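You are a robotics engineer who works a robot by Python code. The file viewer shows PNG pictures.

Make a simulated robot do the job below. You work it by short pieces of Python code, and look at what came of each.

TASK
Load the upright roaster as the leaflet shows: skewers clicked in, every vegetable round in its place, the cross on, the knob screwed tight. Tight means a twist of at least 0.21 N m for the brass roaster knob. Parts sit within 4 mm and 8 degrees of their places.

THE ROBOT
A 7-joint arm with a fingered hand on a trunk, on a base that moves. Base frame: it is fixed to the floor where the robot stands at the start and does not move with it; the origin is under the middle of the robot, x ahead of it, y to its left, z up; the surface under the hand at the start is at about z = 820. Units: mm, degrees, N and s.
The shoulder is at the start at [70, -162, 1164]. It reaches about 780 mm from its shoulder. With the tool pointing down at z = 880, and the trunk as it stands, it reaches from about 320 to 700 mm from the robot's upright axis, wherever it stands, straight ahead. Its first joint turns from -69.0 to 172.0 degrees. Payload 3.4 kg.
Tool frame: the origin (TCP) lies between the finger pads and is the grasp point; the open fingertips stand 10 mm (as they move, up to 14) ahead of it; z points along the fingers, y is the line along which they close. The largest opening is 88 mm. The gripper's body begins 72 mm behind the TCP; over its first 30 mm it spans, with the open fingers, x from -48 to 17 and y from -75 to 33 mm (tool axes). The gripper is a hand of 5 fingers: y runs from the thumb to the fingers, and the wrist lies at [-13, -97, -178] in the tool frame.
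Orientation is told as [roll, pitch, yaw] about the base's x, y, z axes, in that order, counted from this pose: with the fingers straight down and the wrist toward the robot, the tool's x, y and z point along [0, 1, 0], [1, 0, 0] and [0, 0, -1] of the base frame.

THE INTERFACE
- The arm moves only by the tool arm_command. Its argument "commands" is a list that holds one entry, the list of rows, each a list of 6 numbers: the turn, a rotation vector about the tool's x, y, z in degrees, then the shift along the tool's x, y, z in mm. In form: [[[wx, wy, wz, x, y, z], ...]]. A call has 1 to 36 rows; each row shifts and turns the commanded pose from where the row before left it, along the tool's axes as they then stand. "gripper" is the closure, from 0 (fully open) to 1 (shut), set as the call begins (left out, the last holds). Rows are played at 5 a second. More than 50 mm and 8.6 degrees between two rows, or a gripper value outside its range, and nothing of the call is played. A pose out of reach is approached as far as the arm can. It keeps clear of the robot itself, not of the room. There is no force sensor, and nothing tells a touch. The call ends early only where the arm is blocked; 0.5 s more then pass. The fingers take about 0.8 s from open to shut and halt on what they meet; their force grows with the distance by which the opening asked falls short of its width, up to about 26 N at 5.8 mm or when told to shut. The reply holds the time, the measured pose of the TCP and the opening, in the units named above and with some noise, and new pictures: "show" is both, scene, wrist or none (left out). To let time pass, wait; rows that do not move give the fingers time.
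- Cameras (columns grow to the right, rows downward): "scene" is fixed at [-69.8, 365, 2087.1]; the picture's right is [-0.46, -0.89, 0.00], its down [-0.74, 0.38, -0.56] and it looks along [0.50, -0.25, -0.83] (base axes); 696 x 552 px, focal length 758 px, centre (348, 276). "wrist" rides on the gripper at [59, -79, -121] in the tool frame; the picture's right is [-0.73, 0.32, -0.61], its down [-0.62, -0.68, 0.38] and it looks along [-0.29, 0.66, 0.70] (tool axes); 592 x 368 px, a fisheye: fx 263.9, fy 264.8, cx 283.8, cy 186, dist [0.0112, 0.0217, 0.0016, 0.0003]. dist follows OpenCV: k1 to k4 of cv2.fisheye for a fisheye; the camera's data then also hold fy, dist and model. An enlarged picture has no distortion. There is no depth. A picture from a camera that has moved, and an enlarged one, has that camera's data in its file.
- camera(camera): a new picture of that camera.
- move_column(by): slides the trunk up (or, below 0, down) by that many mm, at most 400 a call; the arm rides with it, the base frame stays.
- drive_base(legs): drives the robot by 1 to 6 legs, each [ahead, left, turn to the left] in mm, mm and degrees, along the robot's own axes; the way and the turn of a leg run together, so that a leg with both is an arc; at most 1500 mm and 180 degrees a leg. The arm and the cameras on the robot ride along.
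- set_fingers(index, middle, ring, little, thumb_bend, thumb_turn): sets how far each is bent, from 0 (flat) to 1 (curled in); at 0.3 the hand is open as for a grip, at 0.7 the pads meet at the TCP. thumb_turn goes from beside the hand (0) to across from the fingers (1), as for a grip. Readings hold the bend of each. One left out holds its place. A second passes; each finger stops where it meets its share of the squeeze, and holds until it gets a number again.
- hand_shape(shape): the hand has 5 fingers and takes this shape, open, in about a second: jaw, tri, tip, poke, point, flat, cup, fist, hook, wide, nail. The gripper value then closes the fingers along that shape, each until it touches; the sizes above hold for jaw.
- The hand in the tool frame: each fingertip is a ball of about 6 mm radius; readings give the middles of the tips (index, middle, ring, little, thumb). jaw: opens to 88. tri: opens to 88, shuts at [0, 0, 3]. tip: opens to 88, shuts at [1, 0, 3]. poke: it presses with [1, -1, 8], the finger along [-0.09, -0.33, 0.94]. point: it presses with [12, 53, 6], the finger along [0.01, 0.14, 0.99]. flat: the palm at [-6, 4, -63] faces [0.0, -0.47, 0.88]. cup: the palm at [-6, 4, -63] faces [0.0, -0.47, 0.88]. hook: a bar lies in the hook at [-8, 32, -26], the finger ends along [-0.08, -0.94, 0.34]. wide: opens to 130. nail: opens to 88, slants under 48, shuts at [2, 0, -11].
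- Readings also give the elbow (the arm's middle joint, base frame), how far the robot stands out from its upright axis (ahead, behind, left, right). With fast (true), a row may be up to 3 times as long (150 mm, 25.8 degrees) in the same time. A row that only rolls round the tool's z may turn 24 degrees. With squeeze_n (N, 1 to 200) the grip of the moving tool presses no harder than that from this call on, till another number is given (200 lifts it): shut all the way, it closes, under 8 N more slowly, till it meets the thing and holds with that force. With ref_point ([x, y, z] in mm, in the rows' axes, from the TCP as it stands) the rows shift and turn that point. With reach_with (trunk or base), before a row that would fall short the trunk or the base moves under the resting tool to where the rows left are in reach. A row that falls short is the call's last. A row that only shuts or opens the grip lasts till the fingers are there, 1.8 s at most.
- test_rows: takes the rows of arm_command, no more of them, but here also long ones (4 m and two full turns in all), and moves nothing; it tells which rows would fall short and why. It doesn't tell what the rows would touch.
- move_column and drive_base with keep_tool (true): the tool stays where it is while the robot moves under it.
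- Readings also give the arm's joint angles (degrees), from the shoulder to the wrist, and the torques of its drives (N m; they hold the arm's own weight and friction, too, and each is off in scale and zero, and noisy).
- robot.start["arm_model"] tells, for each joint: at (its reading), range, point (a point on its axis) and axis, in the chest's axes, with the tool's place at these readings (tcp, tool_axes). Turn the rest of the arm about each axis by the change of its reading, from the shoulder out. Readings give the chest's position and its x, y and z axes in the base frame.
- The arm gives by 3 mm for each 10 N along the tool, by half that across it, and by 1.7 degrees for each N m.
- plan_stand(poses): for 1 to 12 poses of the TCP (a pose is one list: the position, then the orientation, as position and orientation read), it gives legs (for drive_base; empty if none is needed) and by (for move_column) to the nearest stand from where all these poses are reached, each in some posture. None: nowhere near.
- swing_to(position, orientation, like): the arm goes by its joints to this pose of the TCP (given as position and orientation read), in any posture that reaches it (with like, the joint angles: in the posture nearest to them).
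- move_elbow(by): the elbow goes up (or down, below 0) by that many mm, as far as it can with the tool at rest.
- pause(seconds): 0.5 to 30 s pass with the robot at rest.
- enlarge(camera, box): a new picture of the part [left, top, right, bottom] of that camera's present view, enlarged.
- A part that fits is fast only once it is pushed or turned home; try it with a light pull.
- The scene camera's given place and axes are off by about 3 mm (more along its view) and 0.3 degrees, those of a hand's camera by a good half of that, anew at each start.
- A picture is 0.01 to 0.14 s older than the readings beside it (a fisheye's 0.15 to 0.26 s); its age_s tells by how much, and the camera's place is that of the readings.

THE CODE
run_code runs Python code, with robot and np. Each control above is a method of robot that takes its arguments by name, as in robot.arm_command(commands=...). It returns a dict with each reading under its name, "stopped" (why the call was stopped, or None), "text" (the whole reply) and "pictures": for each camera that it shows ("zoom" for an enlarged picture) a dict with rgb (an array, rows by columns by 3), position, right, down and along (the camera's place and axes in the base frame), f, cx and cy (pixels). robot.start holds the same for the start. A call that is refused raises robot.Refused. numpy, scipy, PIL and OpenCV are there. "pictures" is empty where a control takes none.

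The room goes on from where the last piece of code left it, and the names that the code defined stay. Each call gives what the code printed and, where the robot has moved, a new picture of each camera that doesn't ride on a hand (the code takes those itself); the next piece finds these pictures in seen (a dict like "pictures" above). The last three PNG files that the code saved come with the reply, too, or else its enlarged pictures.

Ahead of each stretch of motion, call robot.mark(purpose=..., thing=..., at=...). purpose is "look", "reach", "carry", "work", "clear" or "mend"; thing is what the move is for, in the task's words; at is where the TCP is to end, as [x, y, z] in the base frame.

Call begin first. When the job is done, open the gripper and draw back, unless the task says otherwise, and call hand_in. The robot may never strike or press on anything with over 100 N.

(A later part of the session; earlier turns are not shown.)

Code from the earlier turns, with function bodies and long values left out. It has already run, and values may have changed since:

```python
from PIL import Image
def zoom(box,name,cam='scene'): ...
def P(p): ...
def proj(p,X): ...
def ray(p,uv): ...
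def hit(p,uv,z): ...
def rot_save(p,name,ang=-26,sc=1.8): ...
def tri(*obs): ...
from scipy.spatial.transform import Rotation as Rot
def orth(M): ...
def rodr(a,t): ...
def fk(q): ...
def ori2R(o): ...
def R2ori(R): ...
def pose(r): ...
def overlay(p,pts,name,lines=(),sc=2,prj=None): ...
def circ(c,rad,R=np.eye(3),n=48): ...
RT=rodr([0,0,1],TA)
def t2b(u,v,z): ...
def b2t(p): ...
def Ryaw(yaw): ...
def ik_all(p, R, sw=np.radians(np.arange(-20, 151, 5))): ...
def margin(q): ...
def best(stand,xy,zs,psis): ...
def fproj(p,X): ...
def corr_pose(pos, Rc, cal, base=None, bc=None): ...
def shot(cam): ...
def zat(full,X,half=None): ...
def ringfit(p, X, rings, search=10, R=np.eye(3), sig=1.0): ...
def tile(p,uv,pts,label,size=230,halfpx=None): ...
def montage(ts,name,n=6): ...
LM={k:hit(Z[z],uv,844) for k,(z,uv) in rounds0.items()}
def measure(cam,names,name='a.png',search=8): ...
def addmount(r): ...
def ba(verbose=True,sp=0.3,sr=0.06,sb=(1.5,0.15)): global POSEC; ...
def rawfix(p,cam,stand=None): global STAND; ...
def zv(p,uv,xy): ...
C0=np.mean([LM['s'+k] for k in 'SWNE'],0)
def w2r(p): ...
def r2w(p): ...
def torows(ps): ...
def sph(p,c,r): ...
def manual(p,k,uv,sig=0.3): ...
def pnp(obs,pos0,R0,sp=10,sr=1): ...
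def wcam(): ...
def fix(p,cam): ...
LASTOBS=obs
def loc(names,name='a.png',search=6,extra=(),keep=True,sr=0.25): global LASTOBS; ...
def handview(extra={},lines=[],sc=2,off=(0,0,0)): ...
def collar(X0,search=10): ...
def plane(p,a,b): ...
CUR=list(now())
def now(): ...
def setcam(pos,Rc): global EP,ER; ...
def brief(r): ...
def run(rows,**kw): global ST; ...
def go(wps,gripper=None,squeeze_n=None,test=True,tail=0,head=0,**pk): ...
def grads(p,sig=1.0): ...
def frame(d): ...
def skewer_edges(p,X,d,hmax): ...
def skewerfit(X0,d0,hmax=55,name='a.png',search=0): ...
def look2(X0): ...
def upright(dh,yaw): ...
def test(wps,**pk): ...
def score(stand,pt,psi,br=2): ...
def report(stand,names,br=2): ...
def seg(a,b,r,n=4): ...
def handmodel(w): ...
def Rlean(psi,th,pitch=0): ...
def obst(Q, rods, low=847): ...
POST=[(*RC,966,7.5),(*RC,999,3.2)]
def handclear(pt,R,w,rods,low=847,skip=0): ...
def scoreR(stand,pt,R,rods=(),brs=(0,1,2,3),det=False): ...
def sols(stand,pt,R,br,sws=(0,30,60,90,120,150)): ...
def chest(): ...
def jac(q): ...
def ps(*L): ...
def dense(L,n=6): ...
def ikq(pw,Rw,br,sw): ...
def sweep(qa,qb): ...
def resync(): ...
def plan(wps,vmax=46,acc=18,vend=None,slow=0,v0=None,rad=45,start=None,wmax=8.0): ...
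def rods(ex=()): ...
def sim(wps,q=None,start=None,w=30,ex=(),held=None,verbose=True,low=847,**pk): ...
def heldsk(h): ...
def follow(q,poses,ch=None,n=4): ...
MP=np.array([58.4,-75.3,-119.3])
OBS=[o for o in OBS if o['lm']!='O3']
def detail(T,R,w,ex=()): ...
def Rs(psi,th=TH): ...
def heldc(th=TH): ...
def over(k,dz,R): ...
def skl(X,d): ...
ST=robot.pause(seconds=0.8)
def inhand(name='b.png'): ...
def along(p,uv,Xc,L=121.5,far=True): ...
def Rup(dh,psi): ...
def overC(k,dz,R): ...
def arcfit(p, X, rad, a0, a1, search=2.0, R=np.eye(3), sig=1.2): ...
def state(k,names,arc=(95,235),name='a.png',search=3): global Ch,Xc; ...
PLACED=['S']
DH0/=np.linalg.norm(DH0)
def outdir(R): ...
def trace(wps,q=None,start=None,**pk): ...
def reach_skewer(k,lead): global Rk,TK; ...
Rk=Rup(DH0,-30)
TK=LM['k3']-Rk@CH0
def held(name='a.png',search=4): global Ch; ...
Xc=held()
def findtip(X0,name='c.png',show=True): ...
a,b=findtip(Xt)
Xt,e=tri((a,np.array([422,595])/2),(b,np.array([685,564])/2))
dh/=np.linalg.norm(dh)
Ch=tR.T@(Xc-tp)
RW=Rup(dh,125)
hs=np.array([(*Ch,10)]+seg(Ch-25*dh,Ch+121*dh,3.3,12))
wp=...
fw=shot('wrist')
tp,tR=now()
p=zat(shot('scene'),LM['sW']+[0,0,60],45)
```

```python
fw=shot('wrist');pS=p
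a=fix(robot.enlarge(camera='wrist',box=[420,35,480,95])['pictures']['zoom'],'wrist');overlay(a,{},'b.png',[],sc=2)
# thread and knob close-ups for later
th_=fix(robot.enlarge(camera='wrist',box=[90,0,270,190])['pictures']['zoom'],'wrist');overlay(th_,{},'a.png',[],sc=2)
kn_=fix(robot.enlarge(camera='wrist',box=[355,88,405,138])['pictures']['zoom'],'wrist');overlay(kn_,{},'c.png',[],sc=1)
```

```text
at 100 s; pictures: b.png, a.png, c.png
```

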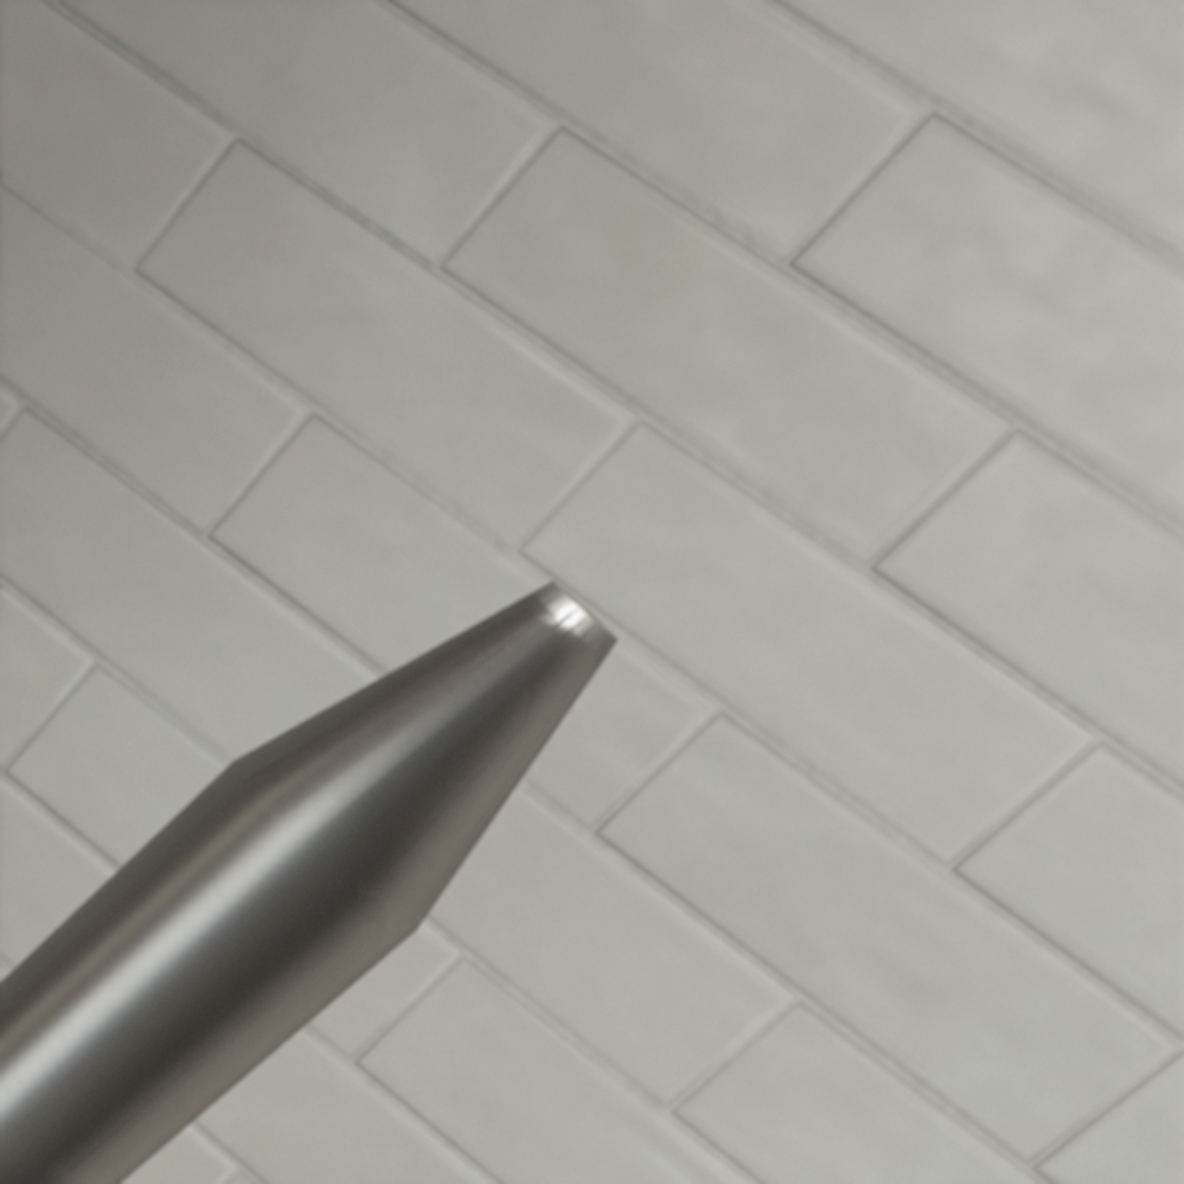

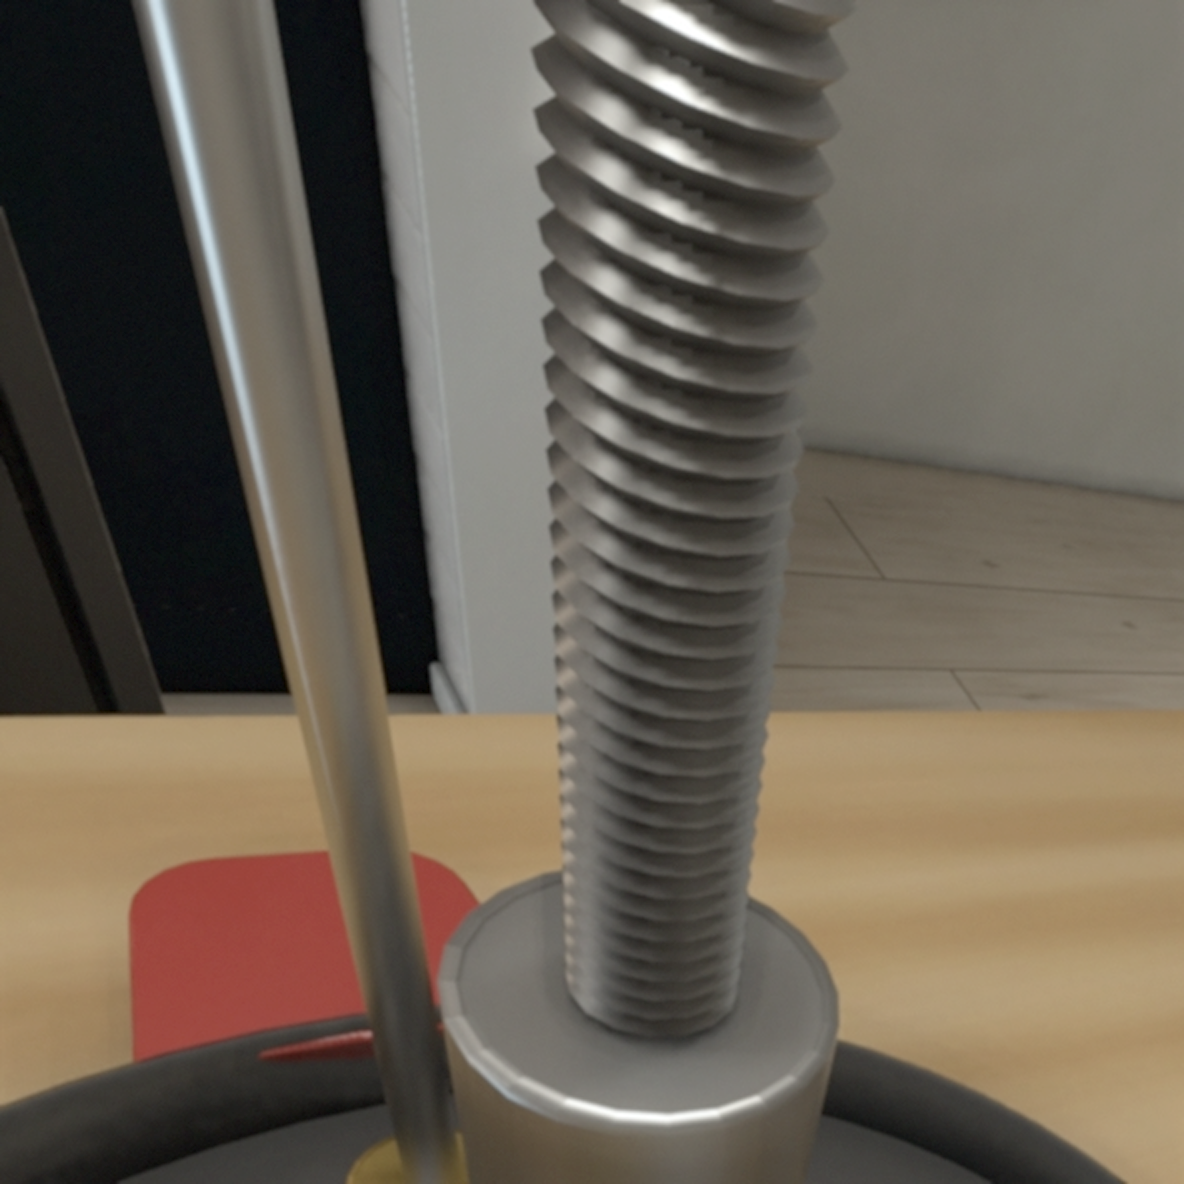

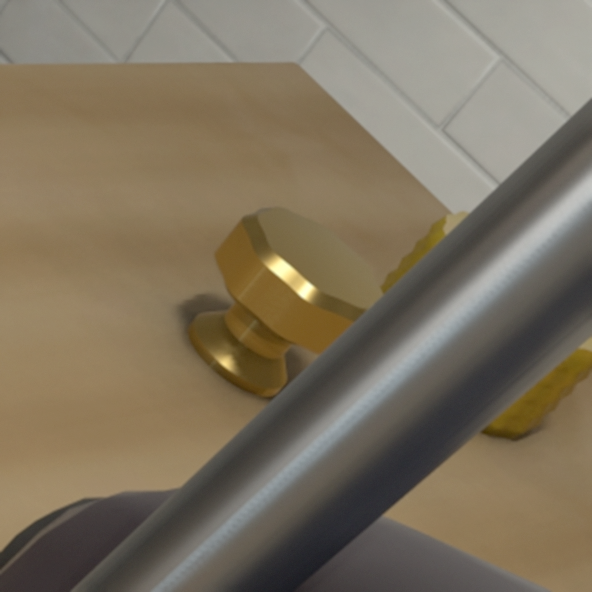

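```python
Xt,e=tri((a,np.array([585,611])/2),(pS,np.array([669,160])/2));print(Xt,e,np.linalg.norm(Xt-Xc),Xt-Xc)
dh=tR.T@(Xt-Xc);dh/=np.linalg.norm(dh);Ch=tR.T@(Xc-tp);print(dh.round(3).tolist(),Ch)
RW=Rup(dh,125);print(R2ori(RW),np.degrees(Rot.from_matrix(RW@tR.T).as_rotvec()))
wp=[(overC('W',4,RW),RW,2),(overC('W',-3,RW),RW)]
hs=np.array([(*Ch,10)]+seg(Ch-25*dh,Ch+121*dh,3.3,12))
qq,pp=sim(wp+[(overC('W',-12,RW),RW)],w=13,held=hs,low=830);print(test(wp+[(overC('W',-15,RW),RW)]))
for dz in (7,0,-10.3):
    T=overC('W',dz,RW);cam=T+RW@MP;print(dz,'cam',cam,'to post axis',np.linalg.norm(cam[:2]-C0[:2]))
print(tp+tR@MP,np.linalg.norm((tp+tR@MP)[:2]-C0[:2]),POST)
```

```text
[ 592.5 -104.8  999.9] [0.53, 0.53] 122.03326757313043 [  7.9   5.5 121.7]
[0.197, 0.028, -0.98] [ 3.1  0.5 -1. ]
[ 11.3  -1.6 135.5] [ 2.6 -3.7  0.1]
rows 3 qend [ 53.  31. -75.  67. 105. -66. -72.] minmargin 11 j6 maxdq 3 elbow [ 528. -482. 1117.] arm clr 44
   hand [18, 14, 13]
   held [19, 11, 1]
ok
7 cam [ 618.8 -189.4 1002.7] to post axis 26.1698676473908
0 cam [ 618.8 -189.4  995.7] to post axis 26.1698676473908
-10.3 cam [ 618.8 -189.4  985.4] to post axis 26.1698676473908
[ 627.6 -182.4 1003.8] 32.166832292396194 [(np.float64(554.2899381607883), np.float64(-281.28462752277113), 966, 7.5), (np.float64(554.2899381607883), np.float64(-281.28462752277113), 999, 3.2)]
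at 100 s; pictures: scene
```

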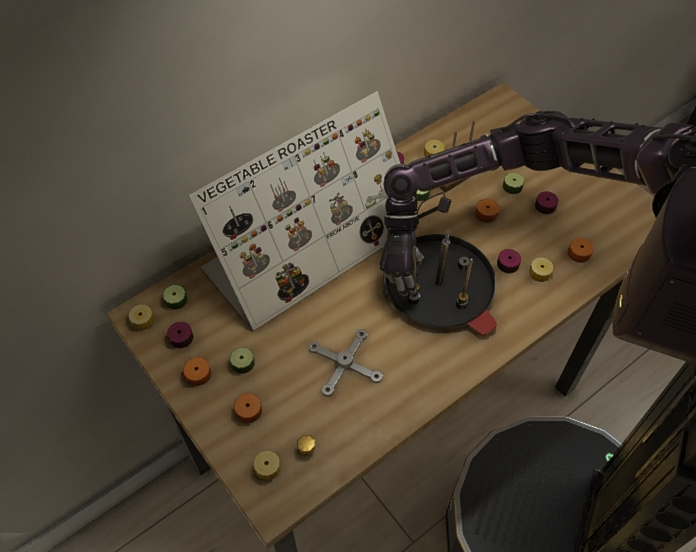

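```python
RW=Rup(dh,130)
wp=[(overC('W',2,RW),RW)]
qq,pp=sim(wp+[(overC('W',-12,RW),RW)],w=13,held=hs,low=830);print(test(wp+[(overC('W',-15,RW),RW)]))
go(wp,acc=10,tail=1)
state('W',['sE','c3','kS'],arc=(100,250),search=3)
tp,tR=now();p=zat(shot('scene'),LM['sW']+[0,0,60],45);overlay(p,{'c':Xc,'tip':Xc+tR@dh*121.5,'s':LM['sW'],'pin':Xc-tR@dh*25},'b.png',[],sc=2)
print(Xc-tR@dh*25-LM['sW'])
```

```text
rows 3 qend [ 54.  29. -76.  63. 106. -70. -76.] minmargin 10 j6 maxdq 3 elbow [ 529. -470. 1118.] arm clr 45
   hand [20, 18, 18]
   held [18, 11, 1]
ok
t 101.4 stop None read-exp [ 0.4 -0.2  1. ] ori [11.7, -1.9, 140.6] w 12.6 q [54.6, 30.0, -75.3, 65.9, 105.8, -71.2, -74.2] tq [12.14, 1.02, 4.34, 2.07, 0.54, -0.07, 0.02] cz 1278.9
  n 3 max res 0.12 true tcp [ 586.87 -109.64  871.8 ] [ 11.36  -1.6  140.66] vs expected [0.83 0.15 0.41] EP [-1.73 -1.64  1.2 ]
collar-socket [ 2.05  1.8  27.88] [1.95, 1.95] in hand [ 1.16  0.65 -1.86] if on axis: scene h 29.70 off 4.54, wrist h 27.82 off 0.78
[2.  1.8 2.9]
at 101 s; pictures: scene, c.png, a.png, b.png
```

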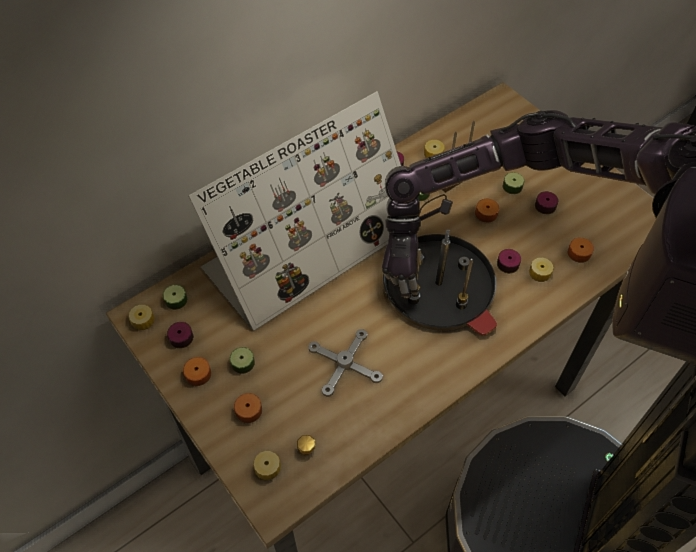

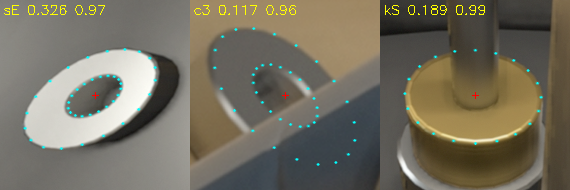

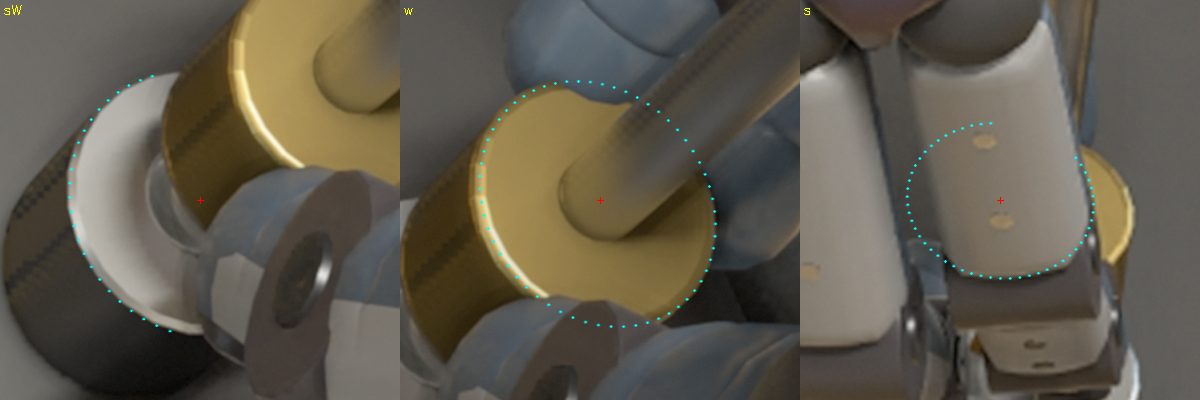

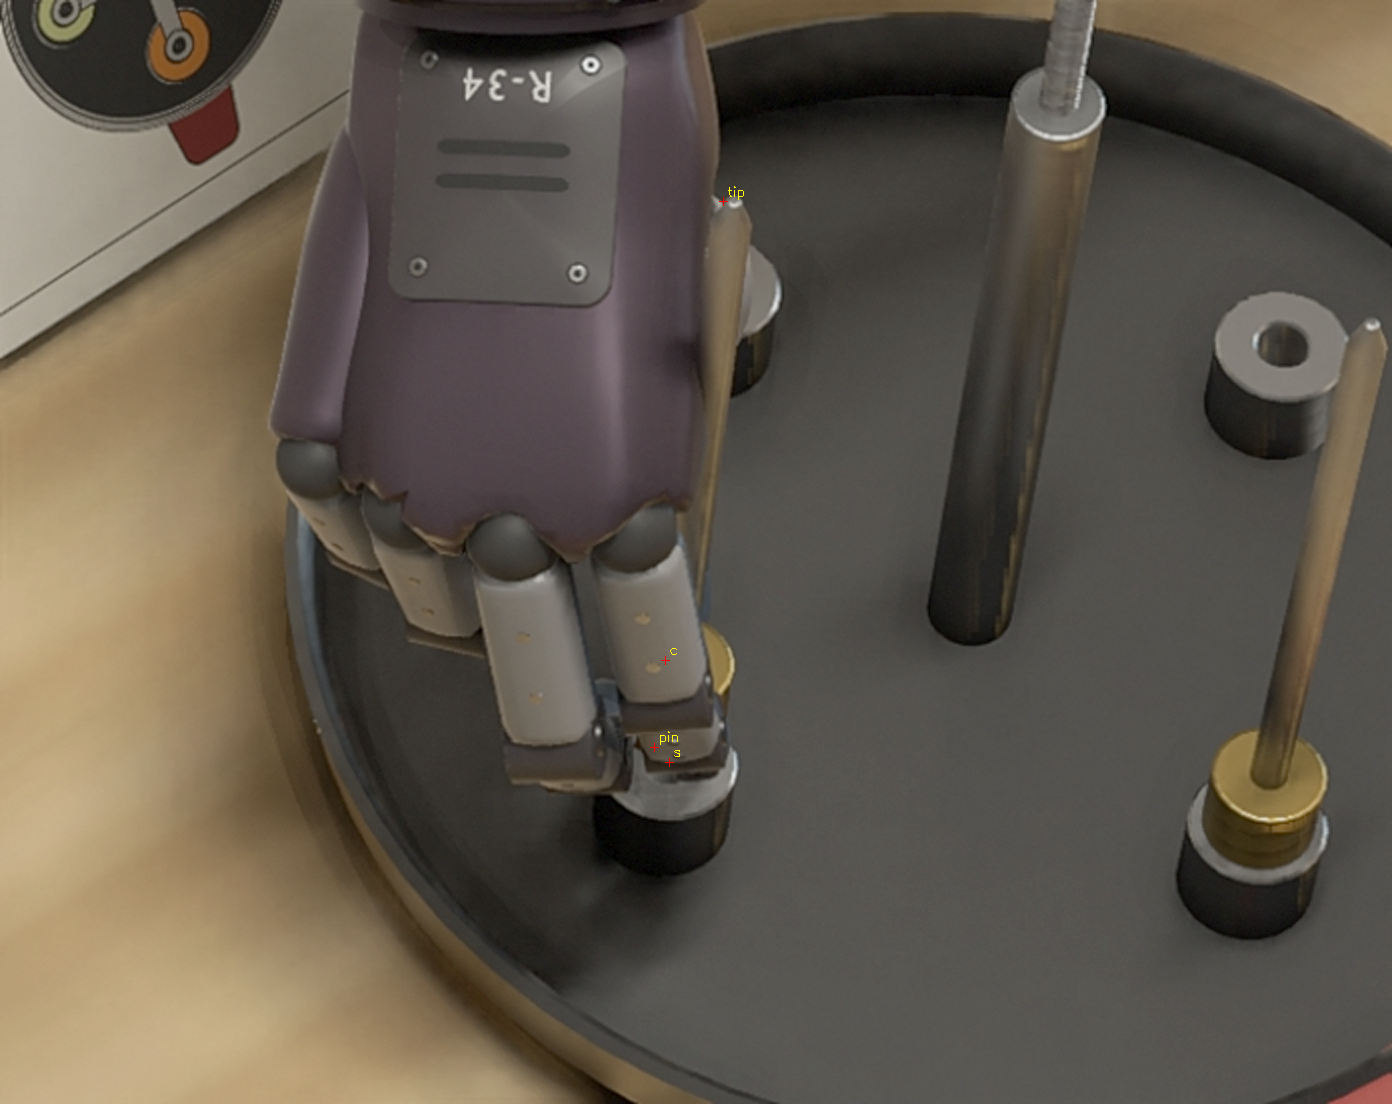

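```python
def wstate(k,names,arc=(100,250),search=3,name='a.png'):
    global Xc
    S_=LM['s'+k];fw=shot('wrist');a=zat(fw,S_);ts=[];ex=[]
    if arc: r_=arcfit(a,S_,10.9,*arc,search);ts=[tile(a,r_[0],r_[3],'s'+k,400,190)];ex=[manual(a,'s'+k,r_[0])]
    loc(names,search=search,extra=ex,keep=False,name='c.png')
    tp,tR=now();X0=tp+tR@Ch;fw=shot('wrist');a=zat(fw,X0);ra=arcfit(a,X0,8.8,0,360,4,frame(tR@dh));ts+=[tile(a,ra[0],ra[3],'w',400,190)]
    zw=zv(a,ra[0],S_);Xc=np.r_[S_[:2],zw[0]]
    with np.printoptions(precision=2): print('by hand',X0-S_,'if on axis: h %.2f off %.2f'%(zw[0]-S_[2],zw[1]),'in hand',tR.T@(Xc-tp))
    montage(ts,name)
go([(overC('W',1,RW),RW,1),(overC('W',-5,RW),RW)],acc=5,tail=1)
cmd=now()
wstate('W',['sE','kS'])
p=zat(shot('scene'),LM['sW']+[0,0,60],45);overlay(p,{'tip':Xc+[0,0,121.5],'s':LM['sW']},'b.png',[],sc=2)
```

```text
t 102.6 stop None read-exp [0.8 0.  0.4] ori [11.7, -1.9, 140.6] w 11.7 q [54.0, 29.4, -75.3, 64.6, 105.6, -70.9, -75.3] tq [12.05, 2.15, 4.2, 2.21, 0.51, -0.06, -0.02] cz 1278.9
  n 3 max res 0.13 true tcp [ 586.56 -110.09  865.05] [ 11.4   -1.64 140.57] vs expected [ 0.53 -0.31  0.67] EP [-2.04 -1.99  1.45]
by hand [ 0.53 -0.31 20.67] if on axis: h 20.08 off 0.25 in hand [ 3.06  1.11 -0.39]
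at 103 s; pictures: scene, c.png, a.png, b.png
```

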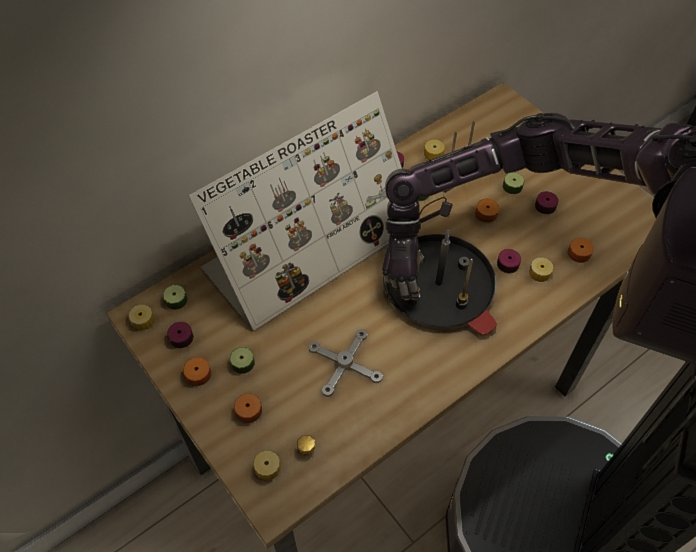

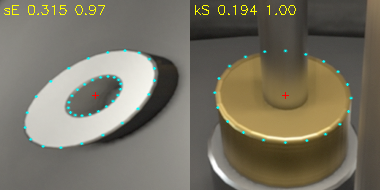

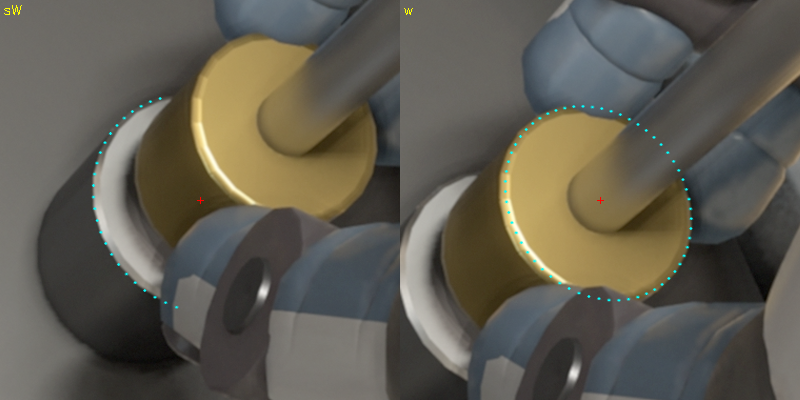

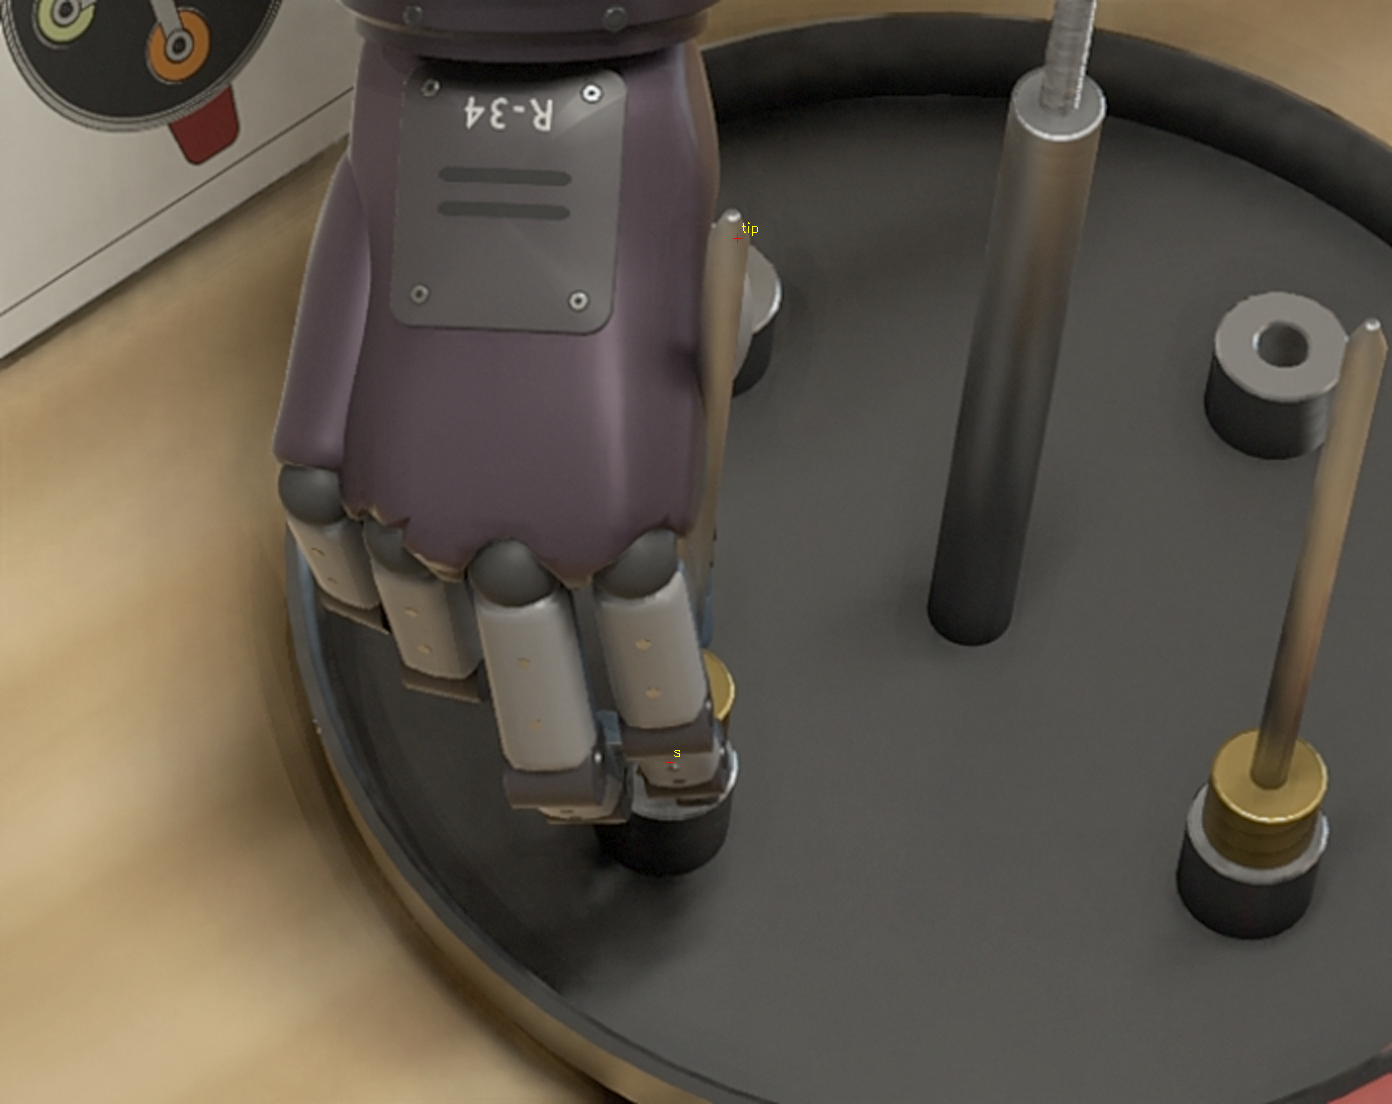

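```python
robot.mark(purpose='work',thing='skewer',at=overC('W',-10.3,RW).round().tolist())
go([(overC('W',-15,RW),RW)],acc=4,tail=1)
cmd=now()
wstate('W',['sE','kS'],arc=(130,230))
true=now();CUR[0],CUR[1]=cmd
print('give',true[0]-cmd[0],ST['fingertips'])
p=zat(shot('scene'),LM['sW']+[0,0,60],45);overlay(p,{'tip':LM['sW']+[0,0,14.76+121.5],'tipS':LM['sS']+[0,0,14.76+121.5],'s':LM['sW']},'b.png',[],sc=2)
```

```text
t 103.9 stop None read-exp [-0.4 -0.3  1.4] ori [11.7, -1.9, 140.6] w 12.6 q [53.3, 28.3, -75.1, 62.3, 105.5, -70.7, -76.8] tq [10.62, 1.49, 3.25, 2.19, 0.24, 0.19, -0.05] cz 1280.0
  n 3 max res 0.09 true tcp [ 586.28 -109.75  855.49] [ 11.37  -1.65 140.57] vs expected [0.25 0.04 1.1 ] EP [-1.42 -1.65  1.19]
by hand [ 0.25  0.04 11.1 ] if on axis: h 15.00 off 0.49 in hand [ 4.03  0.81 -4.78]
give [0.2 0.  1.1] [[7.7, 13.0, 2.7], [-8.3, 9.1, 1.7], [-21.0, -5.3, -51.7], [-30.5, -5.3, -57.2], [-0.2, -12.1, 1.4]]
at 104 s; pictures: scene, c.png, a.png, b.png
```

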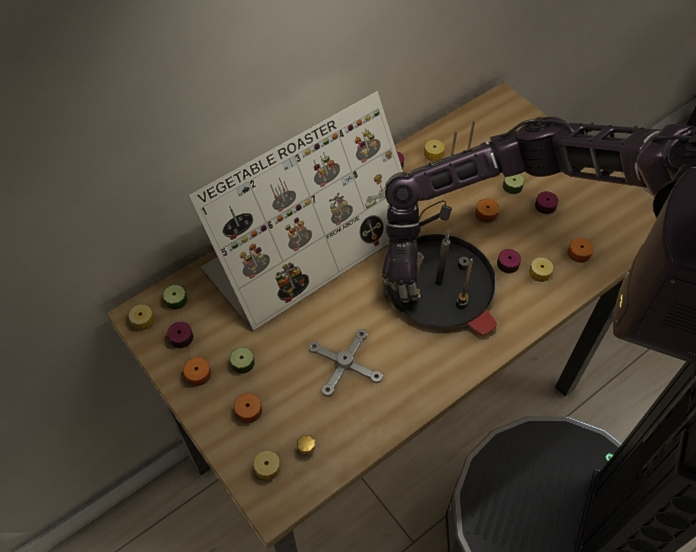

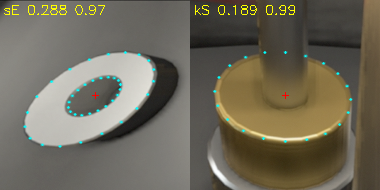

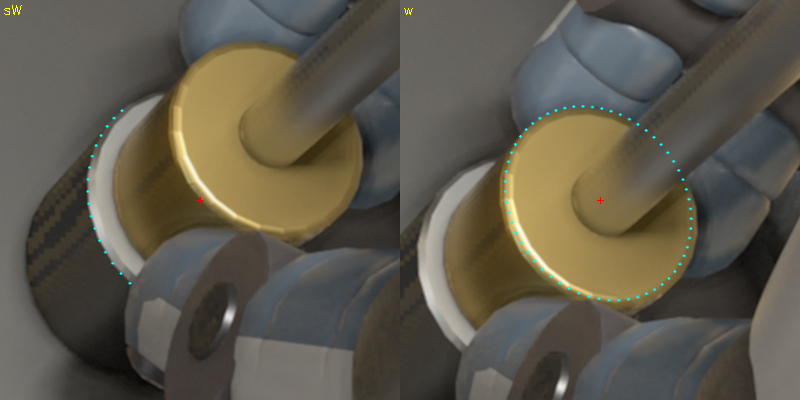

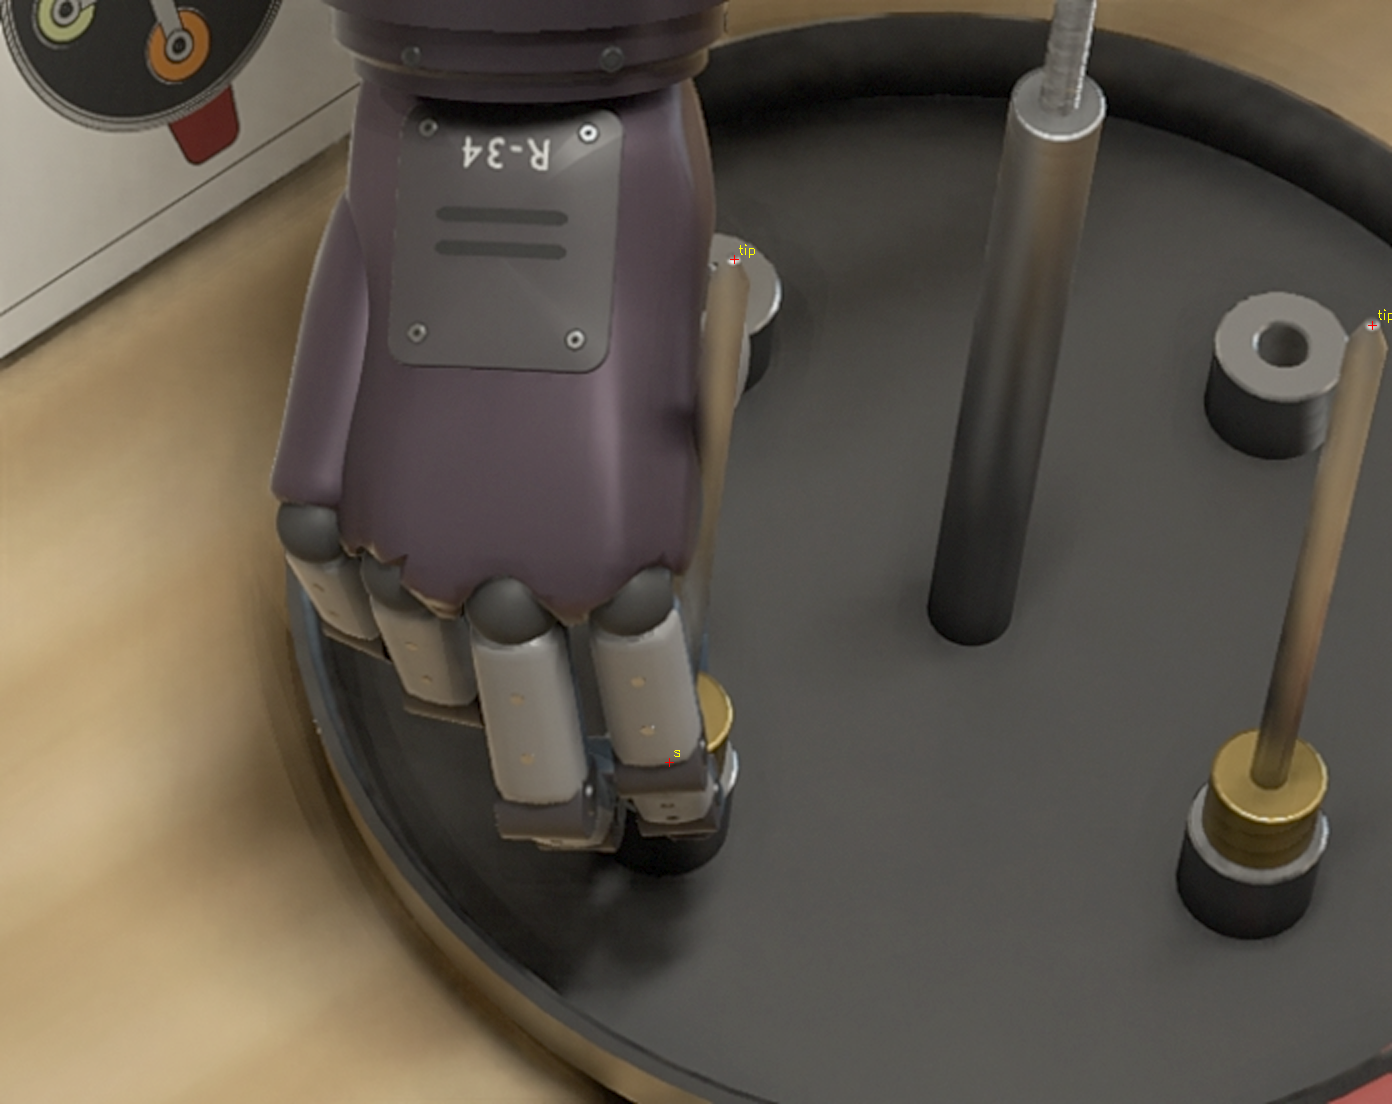

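```python
def tipcheck(ks,name='b.png'):
    fs=shot('scene');ts=[]
    for k in ks:
        X=LM['s'+k]+[0,0,14.76+121.5];p=zat(fs,X,14);uv=proj(p,X);ts.append(tile(p,uv,np.array([uv+[0,d] for d in (0,0,0)]),'tip'+k,300,60))
    montage(ts,name)
Ch=np.array([4.0,0.8,-4.6])
tp,tR=now();go([(tp+[0,0,5.5],tR)],acc=4,tail=1)
cmd=now()
wstate('W',['sE','kS'],arc=(130,230))
true=now();CUR[0],CUR[1]=cmd
print('give',true[0]-cmd[0],ST['fingertips']);tipcheck('WS')
```

```text
t 105.1 stop None read-exp [-0.2 -0.4 -3.2] ori [11.7, -1.9, 140.6] w 12.8 q [53.4, 28.8, -75.1, 63.5, 105.3, -70.7, -76.0] tq [13.21, 1.41, 4.88, 3.02, 0.82, -0.09, 0.08] cz 1278.6
  n 3 max res 0.13 true tcp [ 585.39 -109.91  857.99] [ 11.39  -1.68 140.54] vs expected [-0.64 -0.12 -1.9 ] EP [-1.91 -1.41  2.49]
by hand [-0.89 -0.17 17.32] if on axis: h 15.39 off 0.08 in hand [ 2.94  0.16 -2.86]
give [-0.6 -0.1 -1.9] [[7.7, 13.0, 2.7], [-7.5, 9.8, 2.5], [-20.8, -6.3, -49.8], [-30.4, -5.8, -55.6], [-0.6, -13.8, 1.8]]
at 105 s; pictures: scene, c.png, a.png, b.png
```

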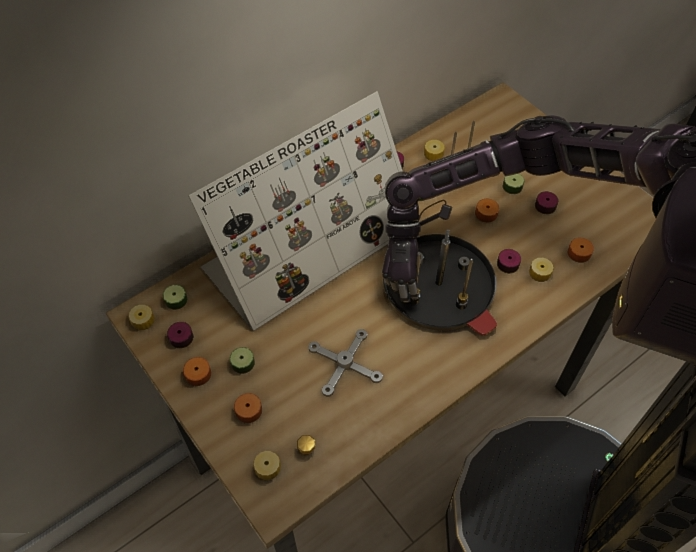

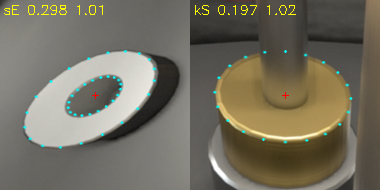

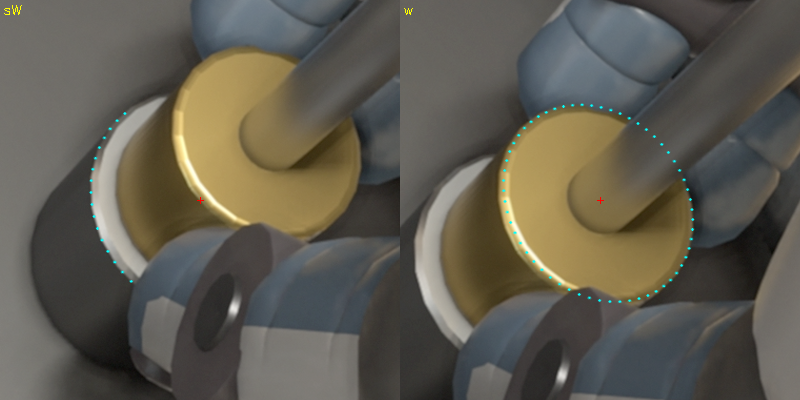

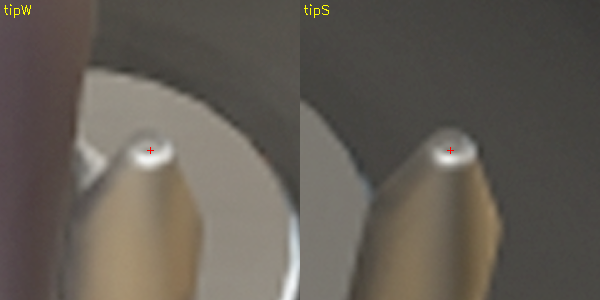

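```python
PLACED.append('W');LM['kW']=LM['sW']+[0,0,14.76]
tp,tR=now()
lead=[(tp+[0,0,12]+outdir(tR)*5,tR,8),(tp+[0,0,26]+outdir(tR)*30,Rup(DH0,128),18),(t2b(628,-255,905),Rup(DH0,110),40),(t2b(620,-380,910),Rup(DH0,60),50)]
wp=reach_skewer('k2',lead)
print([b2t(w[0]).round().tolist() for w in wp])
qq,pp=sim(wp,w=30);trace(wp);print(test(wp))
```

```text
[[560.0, -211.0, 872.0], [579.0, -194.0, 886.0], [628.0, -255.0, 905.0], [620.0, -380.0, 910.0], [677.0, -576.0, 899.0], [724.0, -564.0, 880.0], [739.0, -536.0, 866.0]]
rows 25 qend [ 11.  67. -41.  92.  13. -49. 114.] minmargin 2 j6 maxdq 29 elbow [ 444. -695. 1152.] arm clr 56
   hand [5, 18, 22, 41, 47, 49, 50, 51, 51, 52, 52, 51, 51, 49, 49, 48, 47, 43, 40, 43, 43, 39, 26, 14, 9]
   q5 [106, 109, 111, 112, 113, 113, 113, 112, 111, 110, 107, 101, 87, 62, 37, 20, 9, 3, 1, 1, 3, 6, 12, 13, 13]
   q6 [-72, -79, -77, -74, -69, -62, -55, -48, -41, -33, -26, -19, -14, -11, -13, -16, -20, -25, -31, -36, -41, -46, -47, -48, -49]
ok
at 105 s; pictures: scene
```

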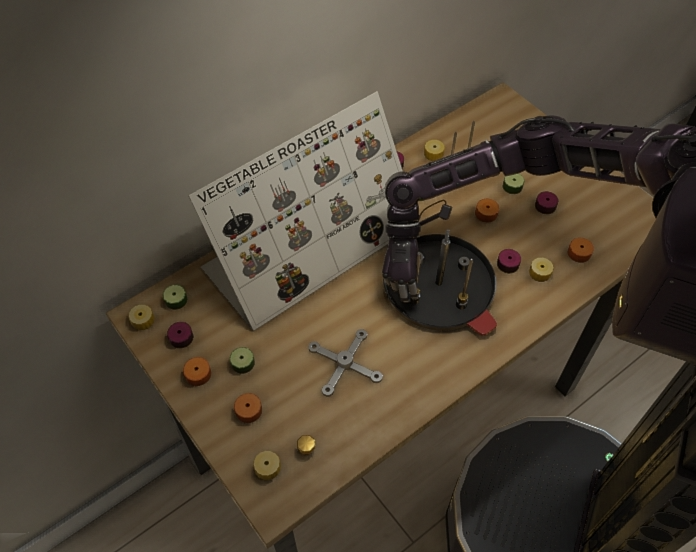

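```python
best=None
for ps in (45,50,55,60,70):
    lead=[(tp+[0,0,12]+outdir(tR)*6,tR,8),(tp+[0,0,26]+outdir(tR)*32,Rup(dh,126),18),(t2b(628,-255,905),Rup(DH0,108),40),(t2b(612,-380,905),Rup(DH0,ps),50)]
    wp=reach_skewer('k2',lead);o=follow(ST['joint angles'],plan(wp));Q=np.array([a[0] for a in o]);d=np.abs(np.diff(Q,axis=0)).max();print(ps,d.round(),margin(Q).min().round(),Q[-1].round())
    if best is None or d<best[0]: best=(d,wp)
wp=best[1];sim(wp,w=30)
robot.mark(purpose='clear',thing='skewer',at=wp[1][0].round().tolist())
rows=torows(plan(wp));print(robot.test_rows(commands=[rows])['text'][:80])
run([[0]*6],gripper=0.66)
robot.mark(purpose='reach',thing='skewer',at=TK.round().tolist())
run(rows+[[0]*6])
loc(['k1','k2','Y3','P2','G3'],search=7)
tp,tR=now();print(tR.T@(LM['k2']-tp));tipcheck('WS')
```

```text
45 25.0 9.0 [  9.  67. -39.  92.  13. -50. 112.]
50 26.0 9.0 [  9.  67. -38.  92.  13. -50. 112.]
55 28.0 9.0 [  9.  66. -38.  92.  13. -50. 112.]
60 30.0 9.0 [  9.  66. -38.  92.  13. -50. 112.]
70 40.0 9.0 [  9.  66. -38.  92.  13. -50. 112.]
rows 24 qend [  9.  67. -39.  92.  13. -50. 112.] minmargin 9 j6 maxdq 25 elbow [ 440. -695. 1148.] arm clr 56
   hand [5, 21, 26, 43, 47, 48, 48, 48, 48, 48, 48, 47, 47, 47, 46, 45, 45, 44, 43, 42, 40, 27, 14, 9]
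every row is in reach
fingertips at the last pose, as now bent (base frame): [[8
t 106.3 stop None read-exp [-1.   0.4  0.4] ori [11.7, -1.9, 140.6] w 29.6 q [53.5, 28.8, -75.1, 63.5, 105.3, -70.8, -75.9] tq [11.85, 1.65, 4.16, 2.25, 0.47, -0.04, -0.01] cz 1278.6
t 111.5 stop None read-exp [-2.5 -3.4 -0.4] ori [17.8, -3.3, -19.9] w 30.0 q [11.4, 68.6, -43.1, 93.7, 13.5, -50.2, 115.2] tq [5.38, 10.33, 4.7, 1.36, -0.41, 0.05, 0.04] cz 1278.3
  n 4 max res 0.08 true tcp [ 819.87 -400.75  865.95] [ 17.97  -3.44 -19.74] vs expected [-4.13 -7.53  0.27] EP [-3.53 -5.55  3.15]
[15.   1.2 15.3]
at 112 s; pictures: scene, a.png, b.png
```

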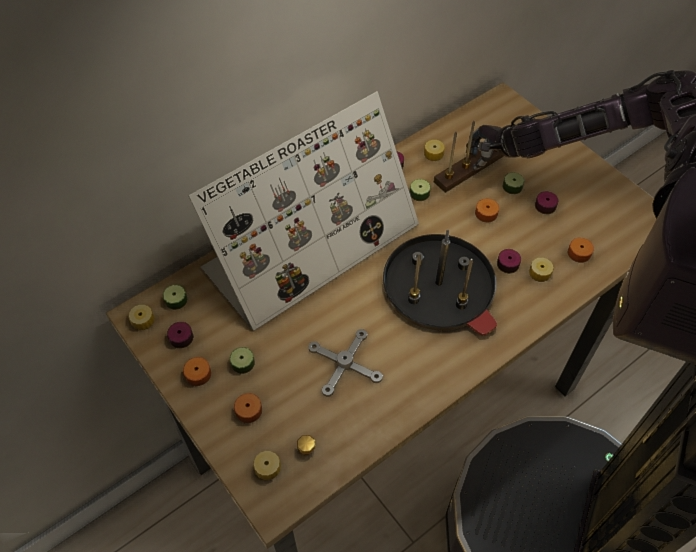

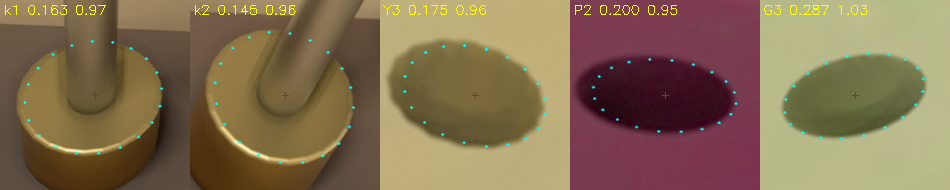

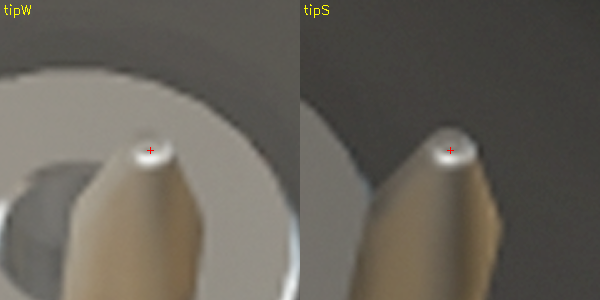

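```python
del OBS[-len(LASTOBS):]
loc(['k1','k2','Y3','P2','G3'],search=4,keep=False)
tp,tR=now();print(tR.T@(LM['k2']-tp))
CH1=np.array([2.0,0.8,-2.4])
TK=LM['k2']-Rk@CH1
# the arm has been running about 2.4 mm past the aim on this reversal
aim=TK+outdir(Rk)*2.2
go([(aim+[0,0,7]+outdir(Rk)*5,Rk,6),(aim,Rk)],acc=8,tail=1)
loc(['k1','Y3','P2','G3'],search=5,keep=False)
tp,tR=now();print(tR.T@(LM['k2']-tp))
```

```text
n 5 max res 0.15 true tcp [ 819.46 -401.24  866.68] [ 17.89  -3.3  -19.82] vs expected [-0.41 -0.49  0.73] EP [-3.94 -6.04  3.88]
[15.4  1.4 16.2]
t 112.5 stop None read-exp [0.1 0.8 3.9] ori [18.3, -3.4, -19.3] w 29.9 q [14.0, 64.2, -43.5, 89.1, 12.6, -49.1, 112.4] tq [4.37, 8.26, 3.21, 1.12, -0.08, 0.13, -0.07] cz 1278.4
  n 4 max res 0.18 true tcp [ 829.05 -381.63  853.74] [ 18.21  -3.49 -19.31] vs expected [2.74 4.8  0.56] EP [-1.25 -2.03  0.54]
[-1.2 -0.3 -2.9]
at 113 s; pictures: scene, a.png
```

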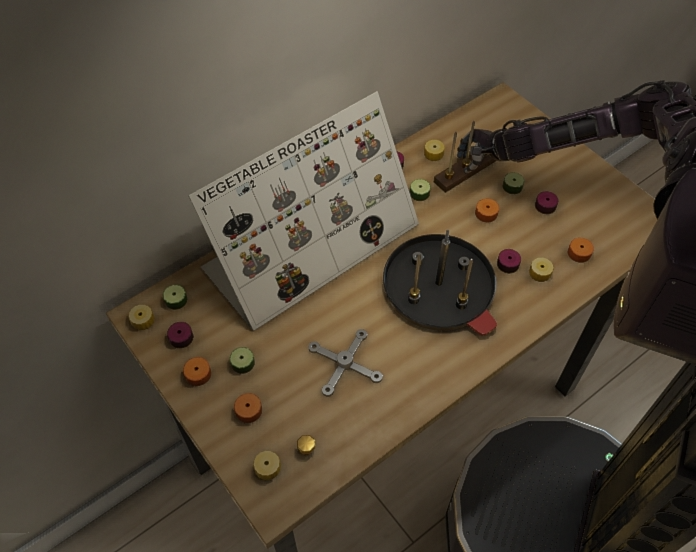

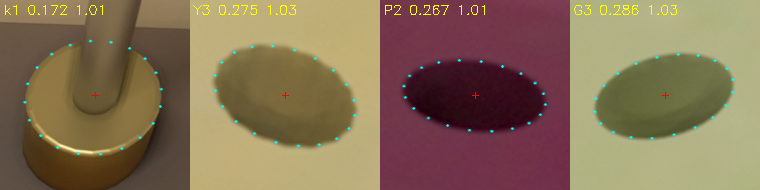

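```python
go([(TK+outdir(Rk)*0.6,Rk)],acc=8,tail=1)
loc(['k1','Y3','P2','G3'],search=4,keep=False)
tp,tR=now();print(tR.T@(LM['k2']-tp))
p,q=handview({'k2':LM['k2']},sc=1)
```

```text
t 113.4 stop None read-exp [ 1.9  2.  -1.4] ori [18.2, -3.2, -19.6] w 29.0 q [13.6, 64.4, -43.3, 89.6, 12.5, -49.6, 112.8] tq [3.44, 9.14, 2.57, 0.84, 0.16, -0.14, -0.23] cz 1278.3
  n 4 max res 0.13 true tcp [ 827.65 -381.94  852.89] [ 18.09  -3.45 -19.64] vs expected [ 0.83  2.98 -0.3 ] EP [-2.35 -1.04  1.69]
[-0.3  1.  -3.4]
at 113 s; pictures: scene, a.png, b.png, c.png
```

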